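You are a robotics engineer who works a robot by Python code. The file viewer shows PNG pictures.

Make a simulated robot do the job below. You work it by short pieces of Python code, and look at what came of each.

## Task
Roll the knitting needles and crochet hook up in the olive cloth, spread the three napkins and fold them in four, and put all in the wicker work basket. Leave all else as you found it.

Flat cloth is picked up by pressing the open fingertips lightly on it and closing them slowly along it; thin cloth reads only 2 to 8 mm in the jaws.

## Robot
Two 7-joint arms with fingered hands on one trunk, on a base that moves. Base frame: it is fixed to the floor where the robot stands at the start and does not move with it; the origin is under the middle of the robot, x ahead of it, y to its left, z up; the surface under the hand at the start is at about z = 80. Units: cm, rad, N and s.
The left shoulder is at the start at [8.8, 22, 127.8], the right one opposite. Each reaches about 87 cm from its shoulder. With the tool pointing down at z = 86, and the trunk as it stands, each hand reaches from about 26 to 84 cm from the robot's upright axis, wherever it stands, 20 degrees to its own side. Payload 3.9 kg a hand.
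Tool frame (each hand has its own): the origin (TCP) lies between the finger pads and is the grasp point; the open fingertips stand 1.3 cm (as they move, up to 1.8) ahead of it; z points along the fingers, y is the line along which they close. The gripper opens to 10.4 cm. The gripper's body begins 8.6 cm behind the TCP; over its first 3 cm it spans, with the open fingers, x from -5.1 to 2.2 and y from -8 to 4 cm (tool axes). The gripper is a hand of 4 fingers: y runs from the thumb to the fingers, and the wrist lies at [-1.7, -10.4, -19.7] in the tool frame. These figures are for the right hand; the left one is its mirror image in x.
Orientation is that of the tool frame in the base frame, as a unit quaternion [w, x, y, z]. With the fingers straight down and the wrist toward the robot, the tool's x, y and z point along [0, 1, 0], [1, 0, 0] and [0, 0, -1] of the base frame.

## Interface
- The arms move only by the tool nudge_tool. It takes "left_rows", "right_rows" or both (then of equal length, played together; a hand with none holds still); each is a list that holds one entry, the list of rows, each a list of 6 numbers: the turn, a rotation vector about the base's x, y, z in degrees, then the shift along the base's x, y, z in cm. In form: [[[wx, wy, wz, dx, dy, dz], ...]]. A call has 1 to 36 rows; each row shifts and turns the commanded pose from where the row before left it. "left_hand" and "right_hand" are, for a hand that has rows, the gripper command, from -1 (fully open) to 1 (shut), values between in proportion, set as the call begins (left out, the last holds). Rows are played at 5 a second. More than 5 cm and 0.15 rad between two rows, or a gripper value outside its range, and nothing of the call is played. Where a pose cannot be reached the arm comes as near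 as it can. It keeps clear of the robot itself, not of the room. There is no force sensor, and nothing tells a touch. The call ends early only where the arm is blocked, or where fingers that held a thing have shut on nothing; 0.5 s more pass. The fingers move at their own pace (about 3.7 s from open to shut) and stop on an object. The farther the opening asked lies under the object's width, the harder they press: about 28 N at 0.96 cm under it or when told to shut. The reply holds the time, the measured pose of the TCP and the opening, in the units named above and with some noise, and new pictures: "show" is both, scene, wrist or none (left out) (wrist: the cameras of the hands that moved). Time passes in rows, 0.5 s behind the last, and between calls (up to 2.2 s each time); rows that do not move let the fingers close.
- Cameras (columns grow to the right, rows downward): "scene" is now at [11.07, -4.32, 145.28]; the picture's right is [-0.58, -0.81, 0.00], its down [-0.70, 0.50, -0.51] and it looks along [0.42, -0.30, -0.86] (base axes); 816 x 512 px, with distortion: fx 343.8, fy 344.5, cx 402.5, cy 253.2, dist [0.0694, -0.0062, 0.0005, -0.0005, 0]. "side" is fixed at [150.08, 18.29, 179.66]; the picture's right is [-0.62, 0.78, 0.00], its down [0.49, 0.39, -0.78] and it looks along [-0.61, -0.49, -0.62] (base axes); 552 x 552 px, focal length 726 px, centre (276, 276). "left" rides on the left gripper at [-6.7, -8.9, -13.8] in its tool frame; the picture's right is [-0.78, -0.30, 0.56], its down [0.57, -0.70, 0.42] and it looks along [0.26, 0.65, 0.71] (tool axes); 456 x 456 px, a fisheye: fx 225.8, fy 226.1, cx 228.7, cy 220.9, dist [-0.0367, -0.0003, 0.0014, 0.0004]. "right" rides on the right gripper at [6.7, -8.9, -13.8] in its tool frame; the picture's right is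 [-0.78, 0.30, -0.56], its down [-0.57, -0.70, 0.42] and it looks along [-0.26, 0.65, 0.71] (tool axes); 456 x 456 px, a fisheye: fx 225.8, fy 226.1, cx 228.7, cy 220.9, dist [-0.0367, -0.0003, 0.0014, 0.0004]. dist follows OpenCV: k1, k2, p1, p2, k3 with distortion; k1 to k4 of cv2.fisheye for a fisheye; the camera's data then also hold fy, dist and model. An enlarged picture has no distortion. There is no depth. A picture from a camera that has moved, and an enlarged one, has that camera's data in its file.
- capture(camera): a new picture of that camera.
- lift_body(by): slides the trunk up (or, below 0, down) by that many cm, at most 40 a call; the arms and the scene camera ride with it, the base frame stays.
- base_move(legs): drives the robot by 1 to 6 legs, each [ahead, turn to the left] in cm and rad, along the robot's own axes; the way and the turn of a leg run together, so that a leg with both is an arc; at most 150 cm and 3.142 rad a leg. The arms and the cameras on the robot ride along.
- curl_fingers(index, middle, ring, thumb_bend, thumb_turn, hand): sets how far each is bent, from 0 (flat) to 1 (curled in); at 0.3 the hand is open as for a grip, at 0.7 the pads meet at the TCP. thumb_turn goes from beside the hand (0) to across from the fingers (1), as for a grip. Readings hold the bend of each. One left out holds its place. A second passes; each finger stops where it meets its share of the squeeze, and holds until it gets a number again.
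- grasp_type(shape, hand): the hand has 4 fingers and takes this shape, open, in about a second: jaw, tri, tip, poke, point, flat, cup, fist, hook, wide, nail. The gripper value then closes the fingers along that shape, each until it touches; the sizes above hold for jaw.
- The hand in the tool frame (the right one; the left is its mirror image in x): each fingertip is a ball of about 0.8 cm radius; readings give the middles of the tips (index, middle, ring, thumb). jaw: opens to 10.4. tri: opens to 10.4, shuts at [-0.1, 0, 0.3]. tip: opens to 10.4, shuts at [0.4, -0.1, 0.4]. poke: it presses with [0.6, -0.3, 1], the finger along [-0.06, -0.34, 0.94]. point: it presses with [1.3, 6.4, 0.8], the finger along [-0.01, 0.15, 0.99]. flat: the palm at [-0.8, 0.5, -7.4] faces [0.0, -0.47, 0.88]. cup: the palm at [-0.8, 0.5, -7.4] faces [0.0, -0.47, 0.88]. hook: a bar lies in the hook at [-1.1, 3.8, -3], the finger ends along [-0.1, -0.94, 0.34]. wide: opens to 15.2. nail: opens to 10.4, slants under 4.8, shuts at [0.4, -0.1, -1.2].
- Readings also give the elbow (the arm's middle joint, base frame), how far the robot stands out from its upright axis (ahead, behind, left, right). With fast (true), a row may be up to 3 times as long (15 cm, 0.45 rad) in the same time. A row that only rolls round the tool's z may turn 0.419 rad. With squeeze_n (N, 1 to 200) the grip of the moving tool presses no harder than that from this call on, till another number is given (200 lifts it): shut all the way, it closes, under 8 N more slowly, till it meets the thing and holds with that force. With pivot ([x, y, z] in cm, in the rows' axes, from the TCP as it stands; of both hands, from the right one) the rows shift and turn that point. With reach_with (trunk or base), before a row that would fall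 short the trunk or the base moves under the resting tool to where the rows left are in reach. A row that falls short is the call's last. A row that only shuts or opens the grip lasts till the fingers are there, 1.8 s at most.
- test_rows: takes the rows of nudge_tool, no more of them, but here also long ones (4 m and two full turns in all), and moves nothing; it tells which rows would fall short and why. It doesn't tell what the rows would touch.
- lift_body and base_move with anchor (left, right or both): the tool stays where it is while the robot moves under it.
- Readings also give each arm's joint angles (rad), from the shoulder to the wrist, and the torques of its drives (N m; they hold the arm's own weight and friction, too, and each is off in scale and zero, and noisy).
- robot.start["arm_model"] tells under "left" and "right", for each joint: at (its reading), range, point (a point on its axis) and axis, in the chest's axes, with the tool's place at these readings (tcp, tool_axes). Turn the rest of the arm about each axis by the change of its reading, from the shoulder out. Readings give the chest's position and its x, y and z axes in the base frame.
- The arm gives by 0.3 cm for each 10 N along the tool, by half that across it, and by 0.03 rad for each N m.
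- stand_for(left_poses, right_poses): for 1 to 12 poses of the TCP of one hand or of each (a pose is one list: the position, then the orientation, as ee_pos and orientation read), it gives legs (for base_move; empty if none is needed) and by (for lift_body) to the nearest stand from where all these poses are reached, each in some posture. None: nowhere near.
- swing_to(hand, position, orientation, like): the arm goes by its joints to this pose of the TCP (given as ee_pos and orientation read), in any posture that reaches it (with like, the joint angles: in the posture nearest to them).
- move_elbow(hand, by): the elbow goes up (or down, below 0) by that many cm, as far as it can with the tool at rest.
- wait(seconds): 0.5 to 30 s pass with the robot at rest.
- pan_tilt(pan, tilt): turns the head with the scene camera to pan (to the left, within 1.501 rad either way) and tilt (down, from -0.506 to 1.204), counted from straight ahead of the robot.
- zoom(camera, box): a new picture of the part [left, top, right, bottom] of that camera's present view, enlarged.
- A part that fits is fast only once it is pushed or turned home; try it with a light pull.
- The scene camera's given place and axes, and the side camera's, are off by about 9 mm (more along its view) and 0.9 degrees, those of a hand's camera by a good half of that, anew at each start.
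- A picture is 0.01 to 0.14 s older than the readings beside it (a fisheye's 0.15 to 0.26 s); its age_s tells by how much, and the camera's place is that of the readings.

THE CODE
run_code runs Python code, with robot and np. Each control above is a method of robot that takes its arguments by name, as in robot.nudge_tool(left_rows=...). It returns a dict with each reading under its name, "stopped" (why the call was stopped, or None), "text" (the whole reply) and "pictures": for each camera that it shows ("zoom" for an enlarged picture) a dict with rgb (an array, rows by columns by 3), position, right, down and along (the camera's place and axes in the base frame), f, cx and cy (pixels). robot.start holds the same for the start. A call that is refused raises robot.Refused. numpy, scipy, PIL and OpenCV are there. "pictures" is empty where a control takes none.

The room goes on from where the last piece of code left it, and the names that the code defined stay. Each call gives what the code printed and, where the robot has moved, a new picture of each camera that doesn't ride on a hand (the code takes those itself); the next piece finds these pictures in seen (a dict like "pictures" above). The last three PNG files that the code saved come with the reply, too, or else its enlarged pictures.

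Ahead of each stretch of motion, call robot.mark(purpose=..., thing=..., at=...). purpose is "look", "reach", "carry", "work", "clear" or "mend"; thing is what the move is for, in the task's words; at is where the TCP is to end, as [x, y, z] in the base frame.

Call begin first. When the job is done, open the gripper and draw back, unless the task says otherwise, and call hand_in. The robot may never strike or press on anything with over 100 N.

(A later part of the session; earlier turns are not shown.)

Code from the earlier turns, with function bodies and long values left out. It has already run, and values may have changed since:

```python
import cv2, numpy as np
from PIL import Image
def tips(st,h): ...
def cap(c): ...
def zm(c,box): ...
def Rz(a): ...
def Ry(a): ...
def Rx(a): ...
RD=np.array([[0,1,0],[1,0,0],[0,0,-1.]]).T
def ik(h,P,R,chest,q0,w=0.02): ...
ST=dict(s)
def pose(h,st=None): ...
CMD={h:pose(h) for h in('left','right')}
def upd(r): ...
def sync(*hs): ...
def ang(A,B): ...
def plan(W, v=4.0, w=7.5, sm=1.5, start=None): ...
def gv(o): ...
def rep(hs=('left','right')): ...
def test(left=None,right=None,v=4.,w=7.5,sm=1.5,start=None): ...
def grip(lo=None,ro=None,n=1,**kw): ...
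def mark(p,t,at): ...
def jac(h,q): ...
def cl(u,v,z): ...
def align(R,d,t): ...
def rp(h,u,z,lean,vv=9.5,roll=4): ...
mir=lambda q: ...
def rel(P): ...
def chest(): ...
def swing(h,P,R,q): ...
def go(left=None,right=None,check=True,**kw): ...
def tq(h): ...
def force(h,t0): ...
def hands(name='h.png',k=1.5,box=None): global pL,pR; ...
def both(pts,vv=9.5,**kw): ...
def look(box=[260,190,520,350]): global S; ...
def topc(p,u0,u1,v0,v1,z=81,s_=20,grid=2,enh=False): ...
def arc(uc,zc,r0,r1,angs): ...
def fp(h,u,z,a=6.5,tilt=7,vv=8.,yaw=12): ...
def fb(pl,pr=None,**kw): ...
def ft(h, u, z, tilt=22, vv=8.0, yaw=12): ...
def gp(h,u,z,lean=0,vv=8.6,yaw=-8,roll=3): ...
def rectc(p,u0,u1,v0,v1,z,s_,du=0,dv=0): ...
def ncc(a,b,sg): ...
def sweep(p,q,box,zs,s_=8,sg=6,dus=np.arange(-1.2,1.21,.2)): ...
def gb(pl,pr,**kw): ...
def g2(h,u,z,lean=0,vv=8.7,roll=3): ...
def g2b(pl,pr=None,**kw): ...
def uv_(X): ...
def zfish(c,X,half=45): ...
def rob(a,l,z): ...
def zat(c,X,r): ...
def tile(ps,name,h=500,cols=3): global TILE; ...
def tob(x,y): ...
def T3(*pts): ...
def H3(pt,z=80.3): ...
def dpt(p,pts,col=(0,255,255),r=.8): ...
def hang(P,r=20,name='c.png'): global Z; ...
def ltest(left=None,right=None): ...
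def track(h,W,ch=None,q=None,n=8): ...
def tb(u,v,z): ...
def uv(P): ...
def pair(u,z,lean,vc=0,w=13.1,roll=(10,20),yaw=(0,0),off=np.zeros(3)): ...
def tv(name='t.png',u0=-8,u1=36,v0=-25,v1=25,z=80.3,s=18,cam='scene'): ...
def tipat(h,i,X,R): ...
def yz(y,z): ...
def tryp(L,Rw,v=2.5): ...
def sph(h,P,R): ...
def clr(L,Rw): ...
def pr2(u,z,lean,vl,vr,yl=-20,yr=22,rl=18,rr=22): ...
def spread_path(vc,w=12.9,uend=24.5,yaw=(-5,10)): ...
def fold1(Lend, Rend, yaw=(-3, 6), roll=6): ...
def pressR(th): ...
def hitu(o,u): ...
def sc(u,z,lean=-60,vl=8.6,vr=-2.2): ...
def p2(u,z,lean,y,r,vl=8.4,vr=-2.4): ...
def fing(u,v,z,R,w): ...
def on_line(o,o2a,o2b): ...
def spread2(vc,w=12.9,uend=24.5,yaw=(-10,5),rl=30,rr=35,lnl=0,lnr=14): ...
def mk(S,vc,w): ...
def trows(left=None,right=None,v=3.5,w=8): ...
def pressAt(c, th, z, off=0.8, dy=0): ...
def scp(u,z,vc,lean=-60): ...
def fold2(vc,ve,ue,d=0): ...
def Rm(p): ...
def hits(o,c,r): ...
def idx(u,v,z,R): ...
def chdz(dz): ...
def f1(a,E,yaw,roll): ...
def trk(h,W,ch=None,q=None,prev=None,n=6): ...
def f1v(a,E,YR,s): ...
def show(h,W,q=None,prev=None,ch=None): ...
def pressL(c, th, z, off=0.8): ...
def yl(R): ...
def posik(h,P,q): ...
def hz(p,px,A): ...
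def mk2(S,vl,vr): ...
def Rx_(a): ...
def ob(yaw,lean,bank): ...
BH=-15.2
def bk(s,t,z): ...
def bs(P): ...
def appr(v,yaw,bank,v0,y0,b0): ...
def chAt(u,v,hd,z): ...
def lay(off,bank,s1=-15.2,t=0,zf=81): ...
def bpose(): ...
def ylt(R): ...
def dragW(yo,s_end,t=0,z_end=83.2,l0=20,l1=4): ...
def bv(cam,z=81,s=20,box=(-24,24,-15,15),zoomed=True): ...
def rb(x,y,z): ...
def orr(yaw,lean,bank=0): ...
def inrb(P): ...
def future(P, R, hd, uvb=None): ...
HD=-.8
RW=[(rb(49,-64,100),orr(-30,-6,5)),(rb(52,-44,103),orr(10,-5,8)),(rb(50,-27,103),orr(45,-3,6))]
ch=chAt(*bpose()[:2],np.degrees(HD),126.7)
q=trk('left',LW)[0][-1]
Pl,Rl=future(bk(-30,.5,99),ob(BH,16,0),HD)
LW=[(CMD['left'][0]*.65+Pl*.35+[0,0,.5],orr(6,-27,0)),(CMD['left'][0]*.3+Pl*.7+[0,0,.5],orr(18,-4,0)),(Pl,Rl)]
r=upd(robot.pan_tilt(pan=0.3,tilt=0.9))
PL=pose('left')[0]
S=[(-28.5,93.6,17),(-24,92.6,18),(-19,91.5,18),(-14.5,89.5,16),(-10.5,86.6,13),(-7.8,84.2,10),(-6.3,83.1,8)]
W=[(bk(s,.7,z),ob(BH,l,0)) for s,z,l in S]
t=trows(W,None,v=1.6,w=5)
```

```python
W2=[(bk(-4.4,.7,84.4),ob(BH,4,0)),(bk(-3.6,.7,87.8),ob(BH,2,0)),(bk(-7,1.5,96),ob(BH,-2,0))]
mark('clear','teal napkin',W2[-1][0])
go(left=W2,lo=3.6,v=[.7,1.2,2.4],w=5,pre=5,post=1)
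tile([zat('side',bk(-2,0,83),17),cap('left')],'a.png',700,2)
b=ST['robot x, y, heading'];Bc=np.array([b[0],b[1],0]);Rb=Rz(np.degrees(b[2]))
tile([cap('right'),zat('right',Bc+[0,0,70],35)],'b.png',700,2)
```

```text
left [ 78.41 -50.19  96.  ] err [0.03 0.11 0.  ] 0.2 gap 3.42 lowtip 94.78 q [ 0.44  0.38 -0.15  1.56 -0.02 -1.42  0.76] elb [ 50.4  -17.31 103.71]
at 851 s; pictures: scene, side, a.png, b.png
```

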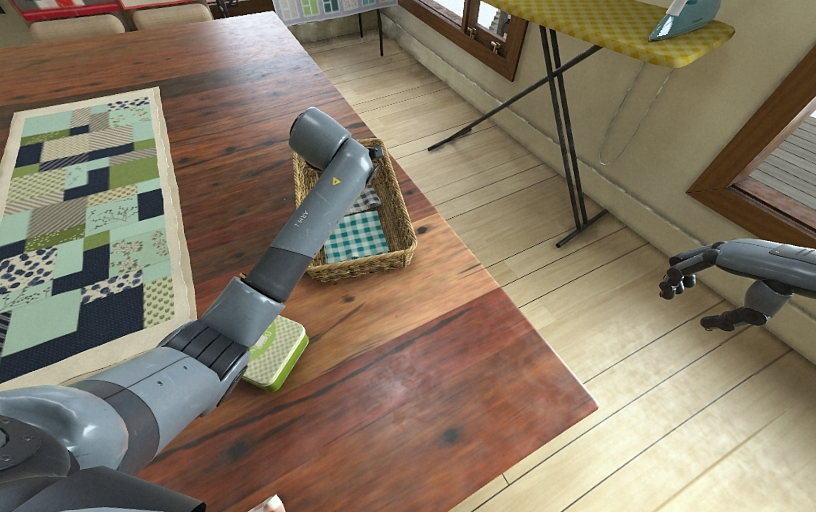

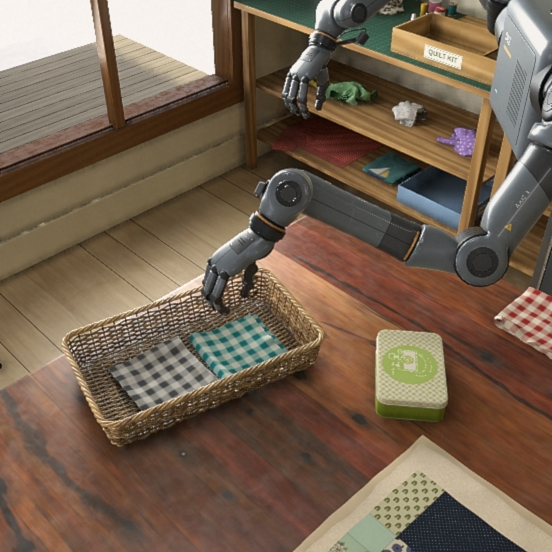

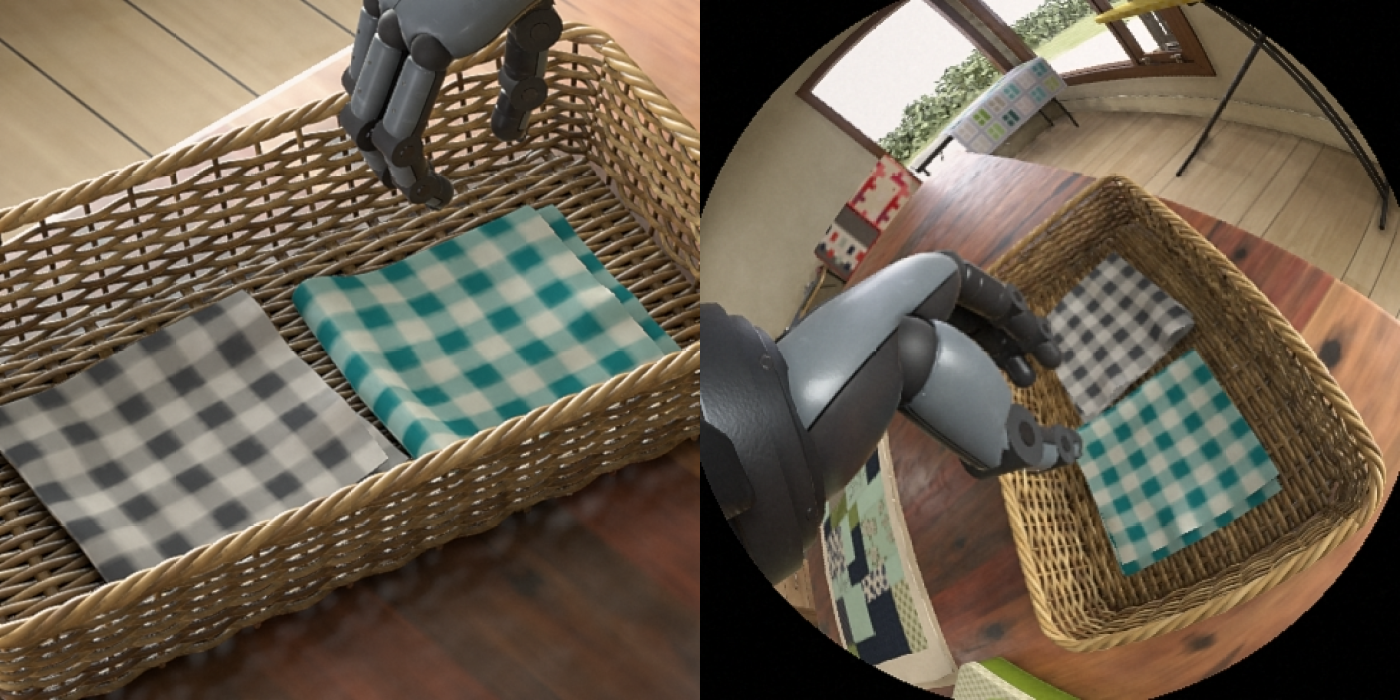

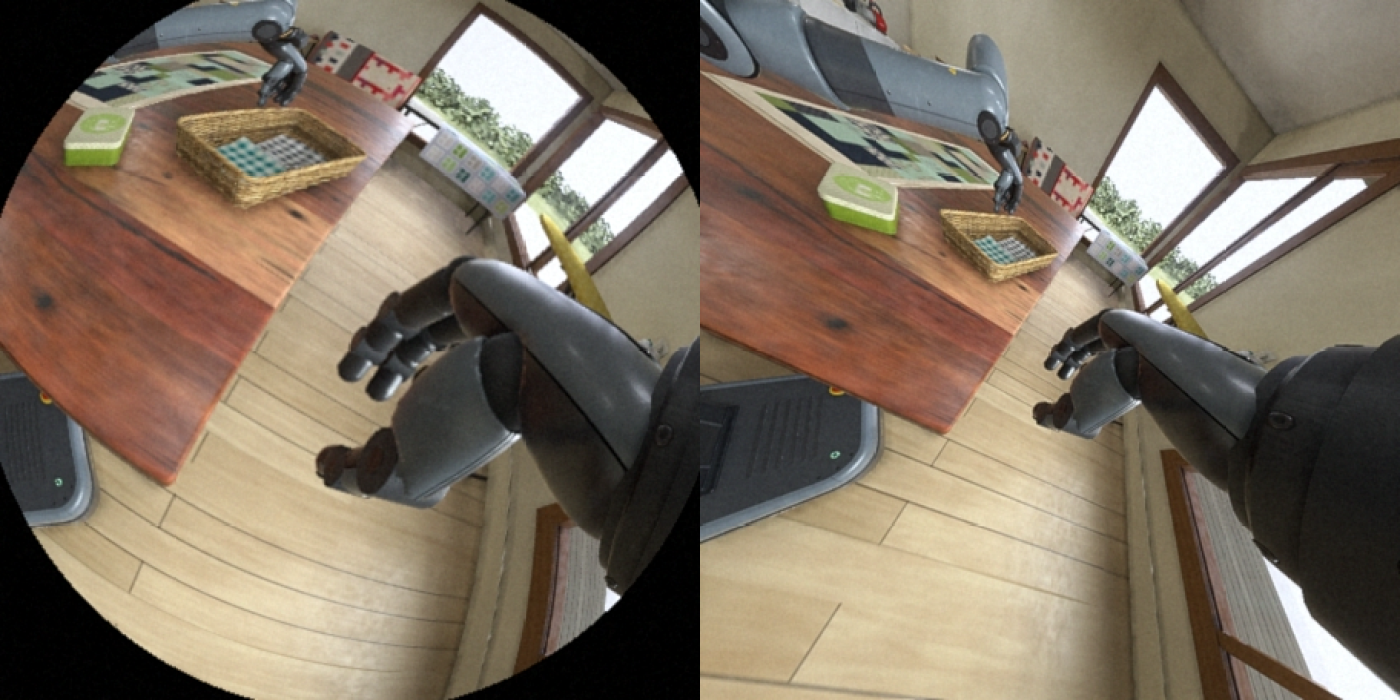

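```python
b0=bpose();vR=1.7
RA=[(tb(-8,-22,99),ob(4,-18,5)),(tb(-4,-5,89),ob(8,-38,4)),(tb(-2,vR,80.8),ob(8,-55,2.5)),(tb(.55,vR,77.5),ob(8,-55,2.5)),(tb(-.7,vR,81.35),ob(8,-55,2.5)),(tb(6,vR-6,98),ob(5,-35,2))]
for back in(34,40,46):
    c=b0[:2]-back*np.array([np.cos(b0[2]),np.sin(b0[2])]);ch=chAt(*c,np.degrees(b0[2]),126.7)
    prev=(CMD['right'][0]+tb(*c,0)-tb(*b0[:2],0),CMD['right'][1]);print('back',back,c,uv(prev[0]),ylt(prev[1]))
    show('right',RA,None,prev,ch)
```

```text
back 34 [-36.36  12.15] [-20.01 -42.45 102.9 ] [-1.4 -3.   6. ]
[ 0.66  1.31 -1.24  2.4   0.3  -0.47  0.97] q6min 0.29 e 0.02
[-0.1   0.54 -1.08  1.98 -0.65 -0.2   0.9 ] q6min 0.2 e 0.0
[-0.48 -0.01 -0.82  1.41 -0.65  0.54  0.31] q6min 0.06 e 0.0
[-0.38 -0.11 -0.77  1.19 -0.6   0.6   0.24] q6min 0.55 e 0.0
[-0.46 -0.03 -0.82  1.4  -0.65  0.51  0.31] q6min 0.51 e 0.0
[ 0.18  0.26 -1.11  2.01 -0.26 -0.67  0.59] q6min 0.08 e 0.0
back 40 [-40.57  16.43] [-24.22 -38.17 102.9 ] [-1.4 -3.   6. ]
[ 0.81  1.23 -1.27  2.23  0.52 -0.42  0.84] q6min 0.3 e 0.02
[ 0.04  0.51 -1.05  1.9  -0.38 -0.21  0.76] q6min 0.21 e 0.0
[-0.27  0.02 -0.84  1.35 -0.44  0.46  0.27] q6min 0.01 e 0.0
[-0.17 -0.08 -0.8   1.12 -0.38  0.55  0.21] q6min 0.47 e 0.0
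[-0.25 -0.   -0.84  1.34 -0.44  0.44  0.28] q6min 0.44 e 0.0
[ 0.31  0.24 -1.02  1.88 -0.1  -0.62  0.55] q6min 0.08 e 0.0
back 46 [-44.78  20.71] [-28.43 -33.89 102.9 ] [-1.4 -3.   6. ]
[ 0.97  1.15 -1.33  2.04  0.75 -0.36  0.7 ] q6min 0.3 e 0.01
[ 0.19  0.48 -1.02  1.79 -0.14 -0.2   0.63] q6min 0.2 e 0.01
[-0.06  0.04 -0.87  1.27 -0.21  0.42  0.22] q6min 0.01 e 0.0
[ 0.04 -0.07 -0.84  1.   -0.15  0.53  0.16] q6min 0.43 e 0.0
[-0.04  0.02 -0.86  1.25 -0.2   0.4   0.22] q6min 0.4 e 0.0
[ 0.44  0.22 -0.95  1.73  0.06 -0.56  0.48] q6min 0.06 e 0.0
at 851 s; pictures: none, as the robot has not moved
```

```python
mark('reach','red napkin',tb(-.7,vR,81.35))
r=upd(robot.base_move(legs=[[-38,0]]));print(r['stopped'],bpose())
sync('left','right');rep()
r=upd(robot.pan_tilt(pan=0.8,tilt=1.1))
tile([cap('right'),cap('left')],'a.png',600,2)
```

```text
None [-38.56  15.39  -0.81]
left [ 54.85 -20.87  95.88] err [0. 0. 0.] 0.0 gap 3.42 lowtip 94.66 q [ 0.44  0.38 -0.15  1.56 -0.02 -1.42  0.76] elb [ 27.1   12.42 103.59]
right [ -2.37 -44.72 102.83] err [0. 0. 0.] 0.0 gap 3.54 lowtip 101.58 q [ 1.34  1.78 -1.57  2.18  1.98 -0.55 -0.31] elb [-42.09 -30.01 135.39]
at 854 s; pictures: scene, side, a.png
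```

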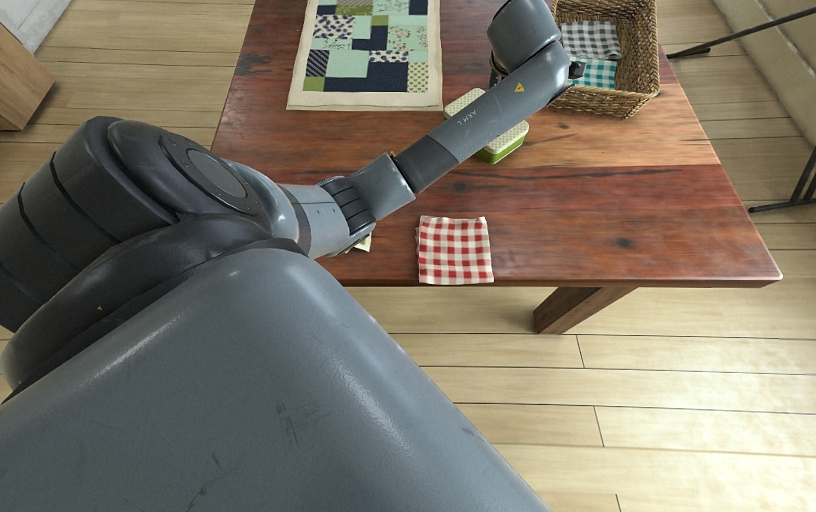

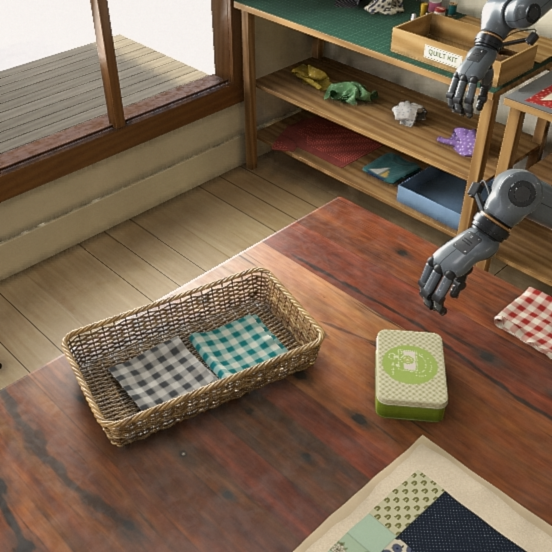

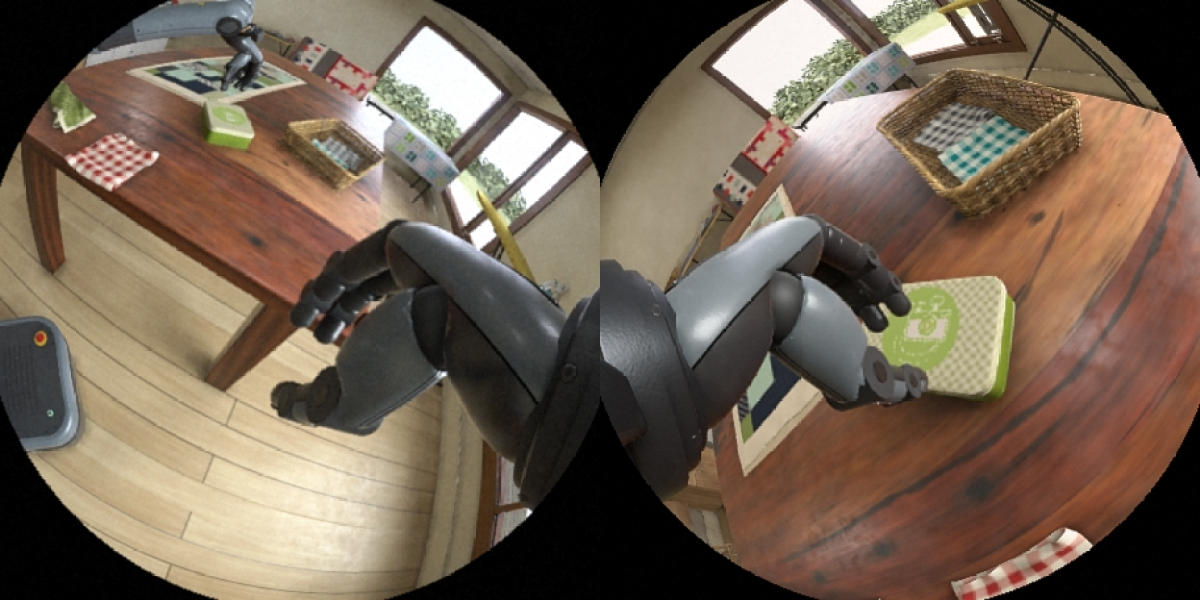

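```python
tv('t.png',-8,22,-14,18,80.8,26)
HR=.2;FS=(-11.5,-12.5)
Pl,Rl=future(tb(15,36,100),ob(-16,0,0),HR,FS);print(inrb(Pl),uv(Pl),ylt(Rl))
LW=[(tb(28,3,99),ob(-28,-1,-2)),(tb(21,11,100),ob(-52,0,-3)),(Pl,Rl),(Pl,Rl)]
RA=[(tb(-13,-25,98),ob(3,-18,5)),(tb(-6,-8,89),ob(8,-38,4)),(tb(-2,vR,80.8),ob(8,-55,2.5)),(tb(.55,vR,79.2),ob(8,-55,2.5))]
show('left',LW);show('right',RA);print(clr(LW,RA));print(trows(LW,RA,v=[4,4,3,1.2],w=8))
```

```text
[ 35.61  42.27 100.  ] [ 16.58  18.98 100.  ] [-73.4   0.    0. ]
[ 0.12  0.49  0.1   1.99  0.29 -1.49  0.43] q6min 1.43 e 0.0
[-0.17  0.52  0.37  2.28  0.76 -1.54 -0.01] q6min 1.49 e 0.0
[-0.38  0.5   0.64  2.37  1.14 -1.63 -0.48] q6min 1.55 e 0.0
[-0.38  0.5   0.64  2.37  1.14 -1.63 -0.48] q6min 1.63 e 0.0
[ 0.62  1.43 -1.19  2.33  0.48 -0.3   0.81] q6min 0.23 e 0.02
[-0.03  0.61 -1.01  2.   -0.29 -0.17  0.66] q6min 0.17 e 0.0
[-0.3   0.07 -0.9   1.41 -0.35  0.44  0.19] q6min 0.02 e 0.0
[-0.23 -0.01 -0.88  1.27 -0.32  0.47  0.16] q6min 0.45 e 0.0
[37.8, 32.2, 30.5, 29.9]
every row is in reach
at 854 s; pictures: scene, side, t.png
```

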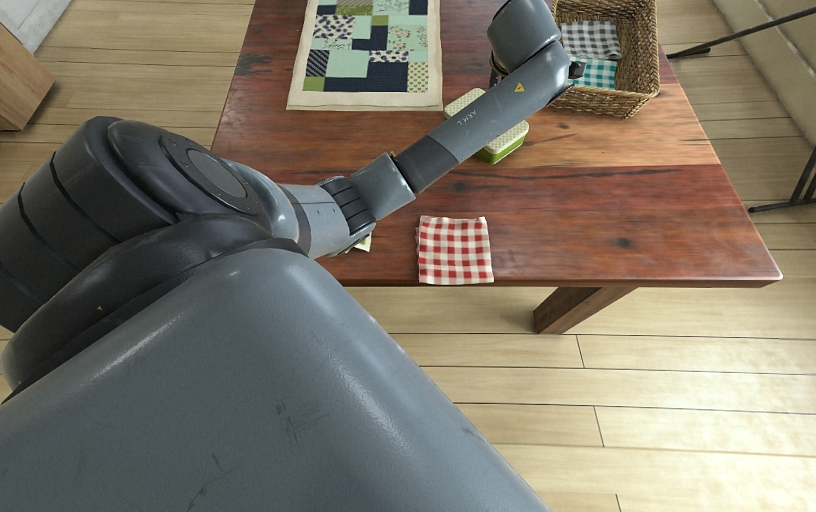

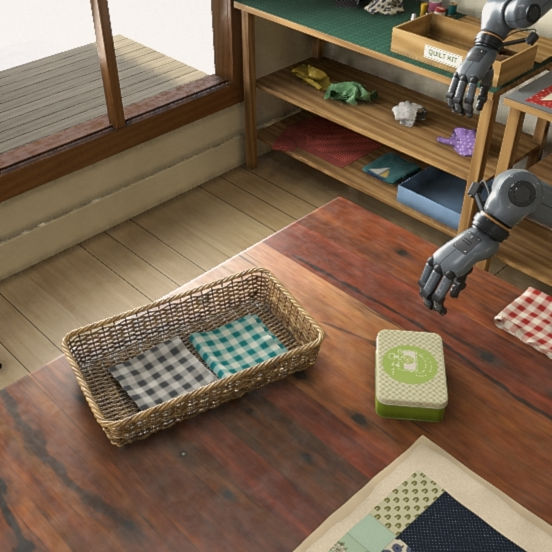

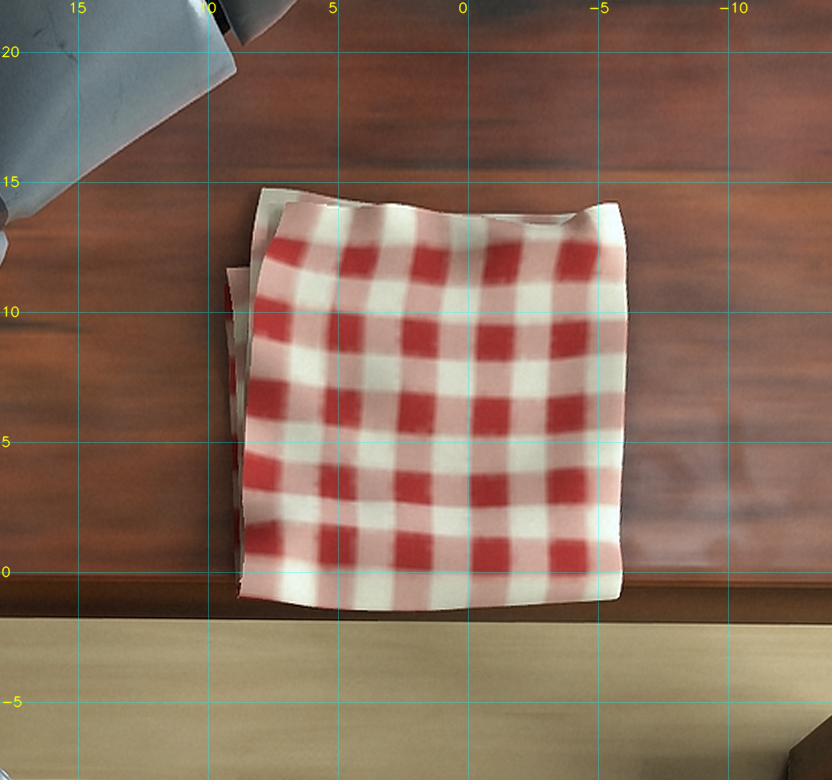

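```python
vR=1.6
RA=[(tb(-13,-25,98),ob(3,-18,5)),(tb(-6,-8,89),ob(8,-38,4)),(tb(-2,vR,80.8),ob(8,-55,2.5)),(tb(.55,vR,79.2),ob(8,-55,2.5))]
mark('reach','red napkin',RA[-1][0])
go(LW,RA,lo=7.6,ro=7,v=[4,4,3,1.2],w=8,post=0)
print(np.array([uv(t) for t in tips(ST,'right')]).round(2))
tile([dpt(zat('right',pose('right')[0],8),tips(ST,'right')),cap('left'),zat('scene',tb(3,vR,81),10)],'a.png',520,3)
```

```text
left [ 43.79   9.1  100.13] err [-0.16  0.15  0.13] 0.3 gap 7.74 lowtip 98.93 q [-0.39  0.51  0.64  2.37  1.17 -1.61 -0.48] elb [ 17.01  36.2  103.79]
right [25.91 -6.3  79.3 ] err [-0.12  0.17  0.1 ] 0.2 gap 6.96 lowtip 74.7 q [-0.25 -0.03 -0.86  1.26 -0.39  0.49  0.2 ] elb [-25.69  -1.41  98.31]
[[ 3.    3.02 82.7 ]
 [ 3.2   0.84 82.42]
 [ 3.39 -1.34 82.68]
 [-1.79  1.54 75.5 ]]
at 859 s; pictures: scene, side, a.png
```

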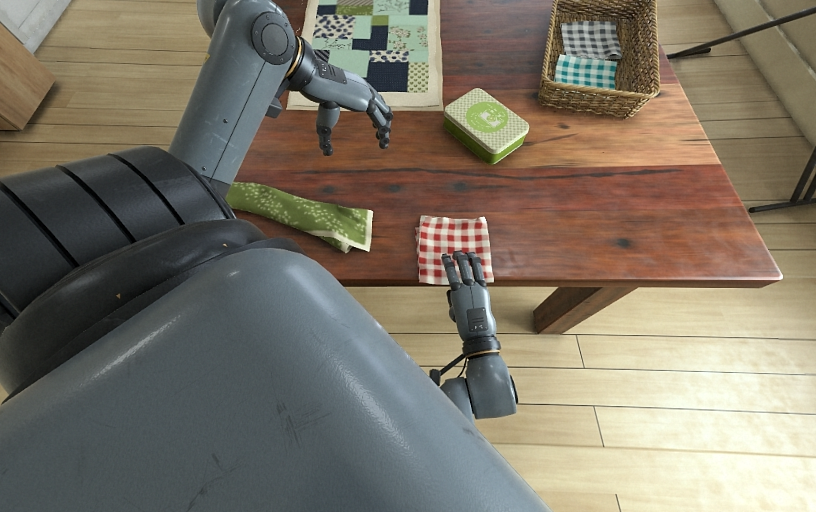

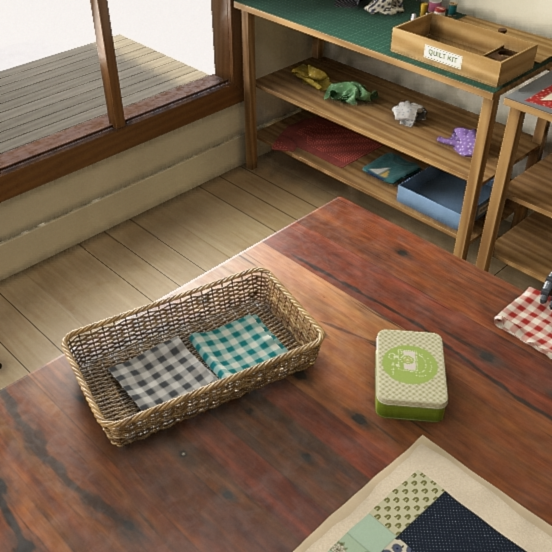

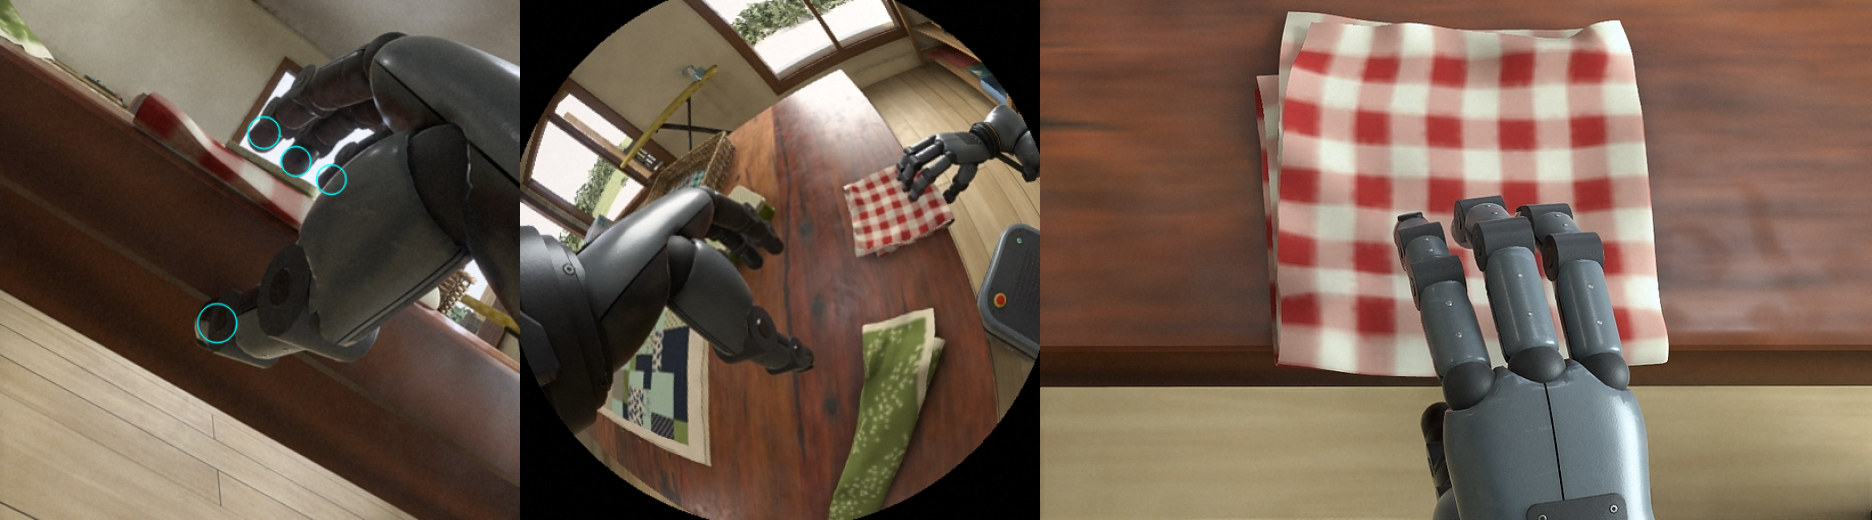

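```python
mark('work','red napkin: draw it over the edge',tb(-.75,vR,77.35))
go(right=[(tb(.6,vR,77.35),None),(tb(-.75,vR,77.35),None)],v=[.6,.5],sm=1.0,post=0)
print(np.array([uv(t) for t in tips(ST,'right')]).round(2))
tv('t.png',-8,22,-14,18,80.8,22)
```

```text
right [24.6  -6.16 77.42] err [-0.14  0.16  0.07] 0.1 gap 7.02 lowtip 72.83 q [-0.24  0.   -0.88  1.22 -0.3   0.53  0.13] elb [-26.2   -2.11  98.22]
[[ 1.7   3.01 80.81]
 [ 2.02  0.93 80.69]
 [ 2.09 -1.34 80.79]
 [-3.12  1.53 73.63]]
at 861 s; pictures: scene, side, t.png
```

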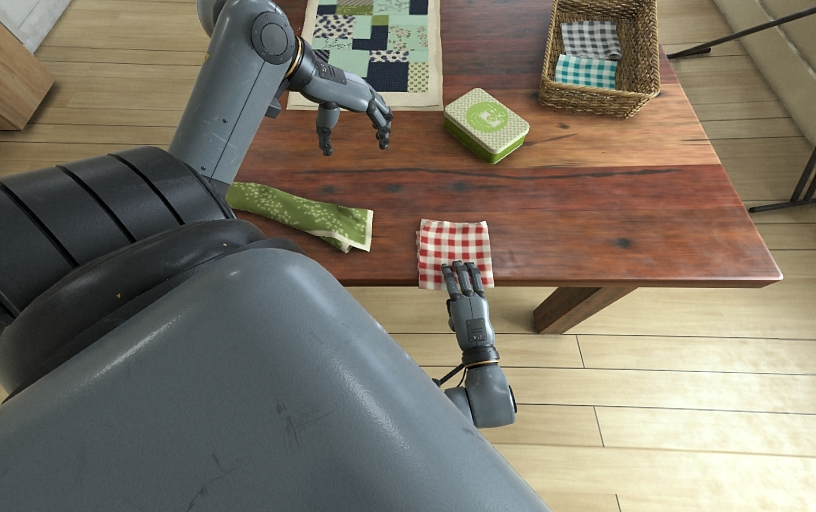

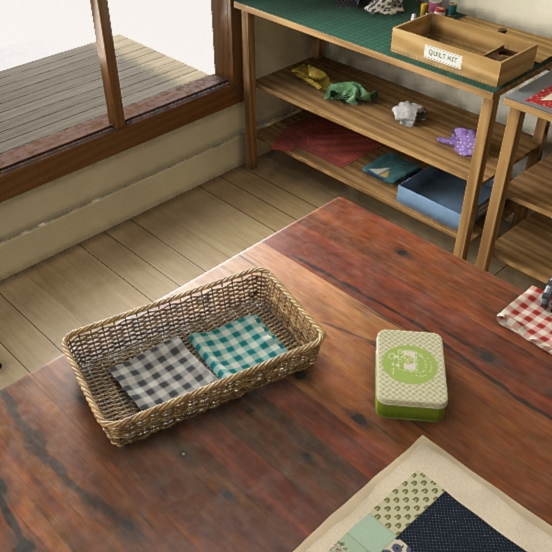

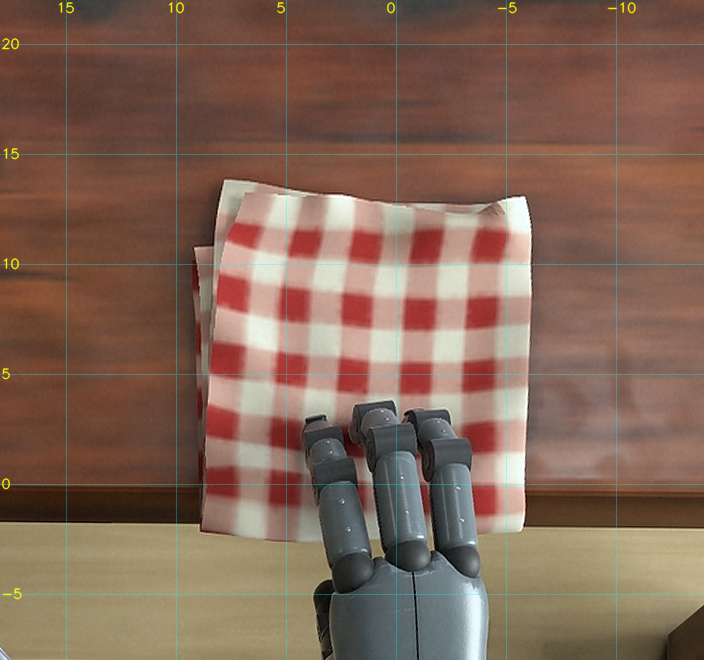

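```python
mark('reach','red napkin',tb(-.6,vR,81.3))
go(right=[(tb(-.7,vR,78.4),None),(tb(-.3,vR,79.4),None)],v=.7,quiet=True)
go(right=[(tb(-.6,vR,81.3),None)],ro=0,v=.25,post=6,squeeze_n=12)
print(np.array(ST['right_fingertips']))
tile([dpt(zat('right',pose('right')[0],7),tips(ST,'right')),zat('left',tb(3,vR,81),11),zat('scene',tb(3,vR,81),10)],'a.png',520,3)
```

```text
right [24.8  -6.16 81.33] err [-0.09  0.18  0.03] 0.1 gap 0.12 lowtip 79.4 q [-0.28  0.05 -0.91  1.4  -0.34  0.42  0.18] elb [-28.    -1.8   98.29]
[[ 0.7   0.67  0.37]
 [-1.09  0.73  0.43]
 [-2.99  0.65  0.01]
 [ 0.   -1.15  0.33]]
at 867 s; pictures: scene, side, a.png
```

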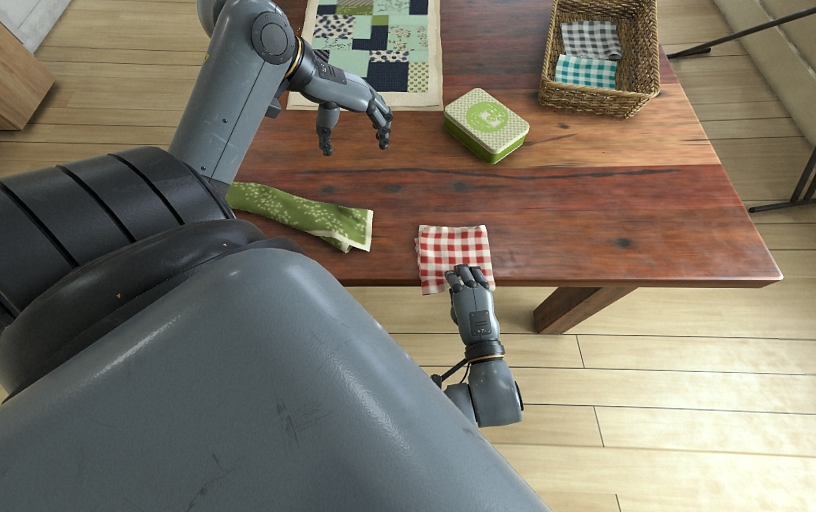

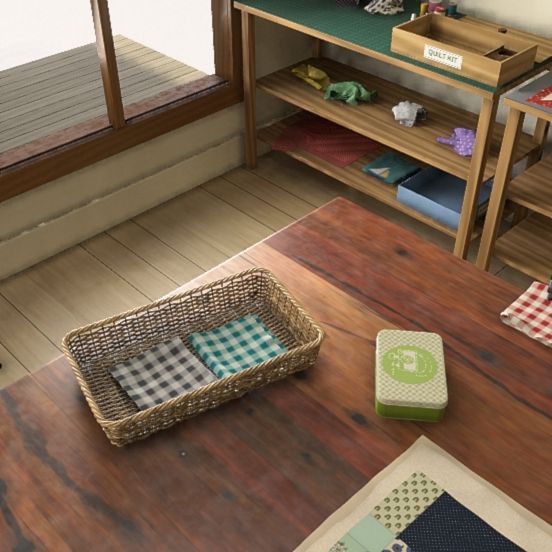

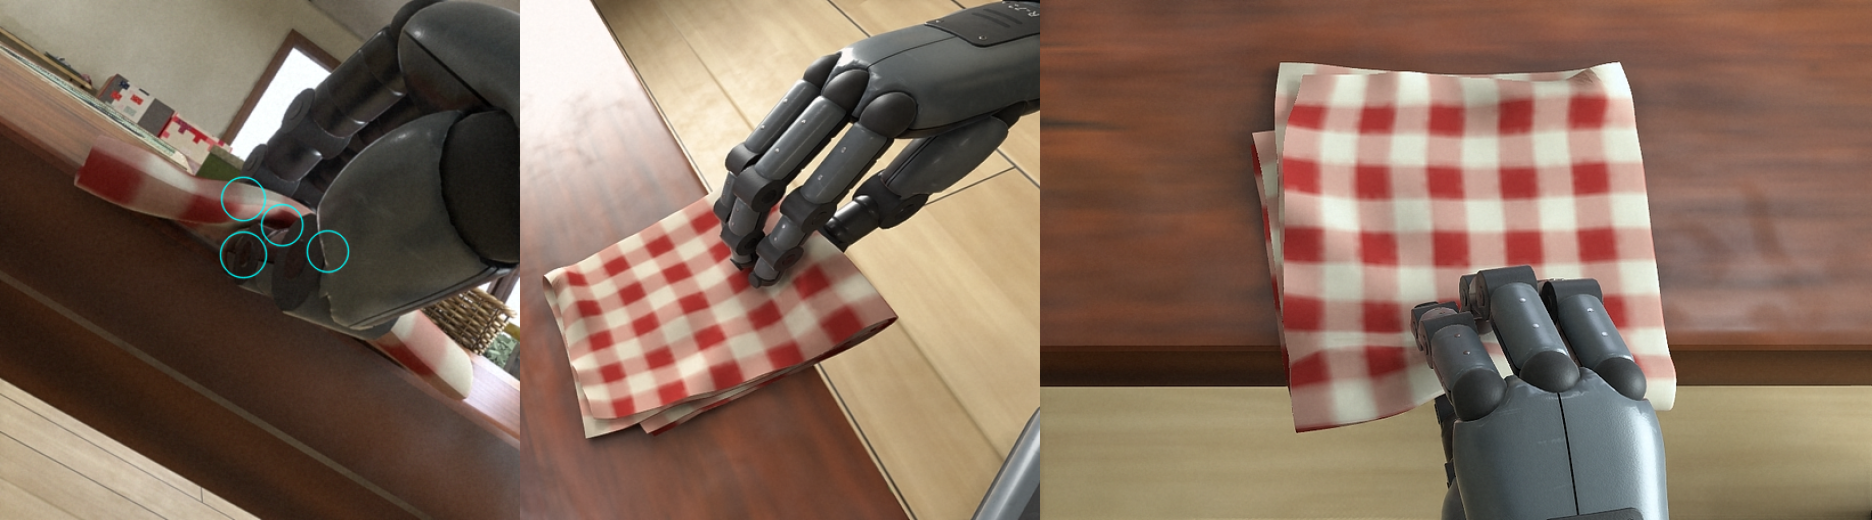

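```python
Pr,Rr=future(bk(-30,.5,99),ob(BH,20,0),HR,FS);print(uv(Pr),ylt(Rr))
RW=[(tb(1.5,vR,85),ob(8,-55,2.5)),(tb(4,vR-1,92),ob(6,-48,2.5)),(tb(3,-7,98),ob(-5,-28,2)),(tb(-9,-24,99.5),ob(-38,-2,1)),(Pr,Rr)]
q=show('right',RW);print(trows(None,RW,v=[1.3,2,3,4,4],w=7.5))
ch=chAt(*FS,np.degrees(HR),126.7)
S=[(-28.5,93.6,22),(-24,92.6,22),(-19,91.5,20),(-14.5,90,17),(-10.5,88,14),(-7.8,86,11),(-6.3,84.2,9),(-4,86,4),(-7,96,0)]
show('right',[(bk(s,.7,z),ob(BH,l,0)) for s,z,l in S],q,(bk(-30,.5,99),ob(BH,20,0)),ch)
```

```text
[-29.11 -33.81  99.  ] [-72.4  20.    0. ]
[-0.25  0.04 -0.93  1.49 -0.36  0.3   0.23] q6min 0.3 e 0.0
[-0.16  0.07 -0.99  1.73 -0.39 -0.11  0.35] q6min 0.03 e 0.0
[ 0.05  0.09 -0.95  2.02 -0.22 -0.88  0.36] q6min 0.24 e 0.0
[ 0.12  0.03 -0.57  2.17 -0.2  -1.63  0.42] q6min 1.01 e 0.0
[ 0.21 -0.36  0.17  2.2  -0.53 -1.99  0.06] q6min 1.71 e 0.01
every row is in reach
r
[ 0.17 -0.36  0.23  2.08 -0.47 -1.86  0.08] q6min 1.86 e 0.0
[ 0.28 -0.27  0.31  1.92 -0.4  -1.82  0.11] q6min 1.82 e 0.0
[ 0.38 -0.18  0.37  1.75 -0.34 -1.73  0.13] q6min 1.73 e 0.0
[ 0.44 -0.11  0.4   1.6  -0.31 -1.61  0.16] q6min 1.61 e 0.0
[ 0.49 -0.05  0.41  1.44 -0.27 -1.46  0.19] q6min 1.46 e 0.0
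[ 0.51 -0.01  0.41  1.31 -0.26 -1.33  0.21] q6min 1.33 e 0.0
[ 0.52  0.01  0.41  1.23 -0.26 -1.23  0.24] q6min 1.23 e 0.0
[ 0.54  0.03  0.4   1.22 -0.27 -1.16  0.25] q6min 1.16 e 0.0
[ 0.5  -0.04  0.38  1.59 -0.32 -1.4   0.18] q6min 1.21 e 0.0
at 867 s; pictures: scene, side
```

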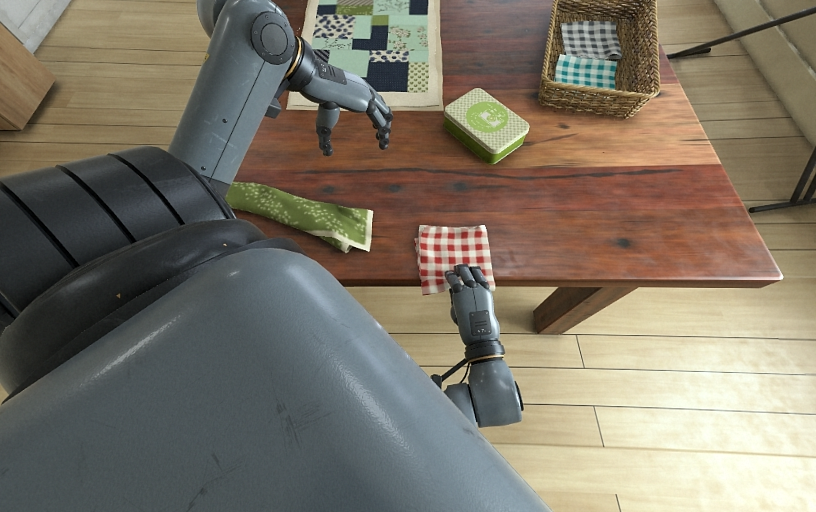

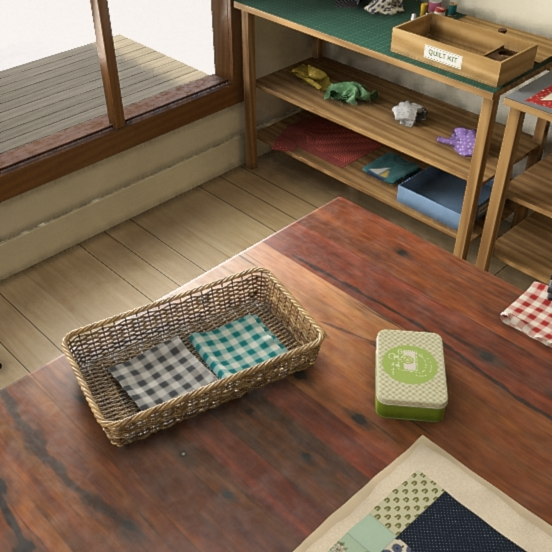

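```python
Pr,Rr=future(bk(-30,.5,99),ob(BH,14,0),HR,FS)
RW=[(tb(1.5,vR,85),ob(8,-55,2.5)),(tb(4,vR-1,92),ob(6,-48,2.5)),(tb(3,-7,98),ob(-5,-30,2)),(tb(-9,-24,99.5),ob(-38,-6,1)),(Pr,Rr)]
mark('carry','red napkin to the basket',bk(-30,.5,99))
go(right=RW,v=[1.3,2,3,4,4],w=7.5,post=1)
PR=pose('right')[0]
tile([zat('right',PR+[0,0,-4],11),zat('left',PR+[0,0,-4],12),zat('side',PR+[0,0,-4],12)],'a.png',560,3)
```

```text
right [ -7.62 -38.15  99.02] err [-0.12  0.09  0.02] 0.2 gap 0.0 lowtip 97.66 q [-0.01  0.21 -0.13  2.37 -0.03 -2.    0.61] elb [-27.9  -12.98  98.31]
at 874 s; pictures: scene, side, a.png
```

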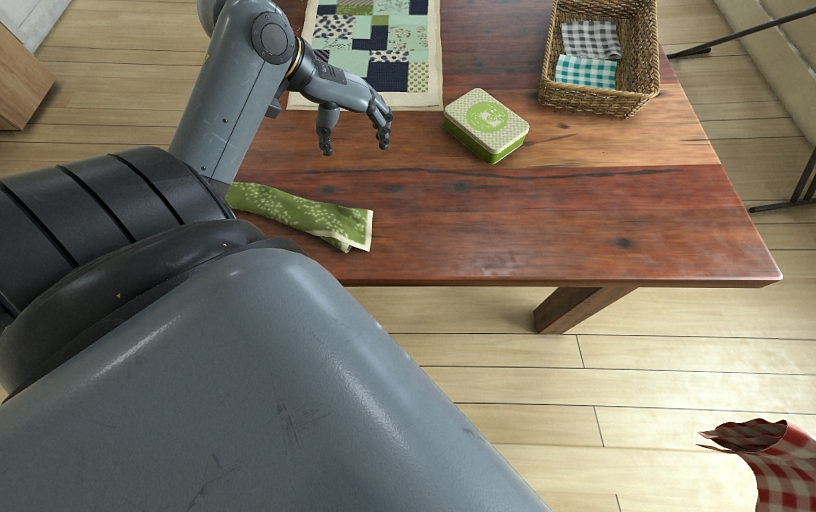

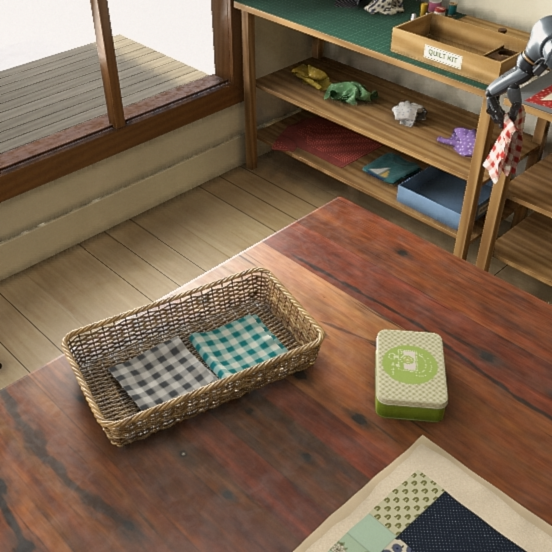

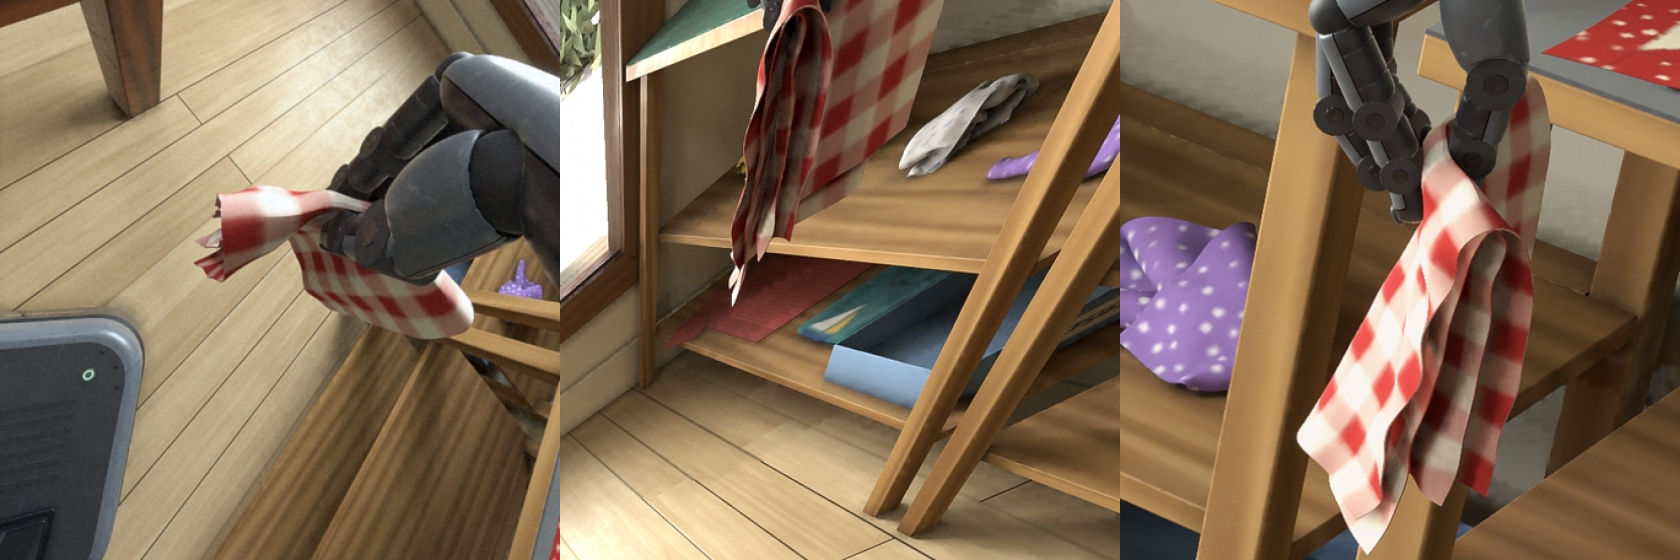

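```python
b0=bpose();d=np.array(FS)-b0[:2]
r=upd(robot.base_move(legs=[[float(np.linalg.norm(d)),0],[0,float(HR-b0[2])]]));print(r['stopped'],bpose())
sync('left','right');rep();print(bs(pose('right')[0]),ylt(pose('right')[1]),uv(pose('left')[0]),ylt(pose('left')[1]))
r=upd(robot.pan_tilt(pan=-0.45,tilt=0.9))
PR=pose('right')[0]
tile([zat('side',PR+[0,0,-5],13),cap('right'),cap('left')],'a.png',600,3)
```

```text
None [-12.02 -13.29   0.2 ]
left [ 43.92  25.93 100.18] err [0. 0. 0.] 0.0 gap 7.74 lowtip 98.98 q [-0.39  0.51  0.64  2.37  1.16 -1.61 -0.47] elb [  6.71  17.81 103.7 ]
right [ 56.2  -42.87  99.06] err [0. 0. 0.] 0.0 gap 0.0 lowtip 97.63 q [-0.01  0.21 -0.13  2.37 -0.03 -2.    0.61] elb [ 24.19 -46.5   98.28]
[-30.35   0.16  99.06] [-15.4  14.   -0. ] [ 14.6   35.85 100.18] [-15.4  -0.   -0. ]
at 881 s; pictures: scene, side, a.png
```

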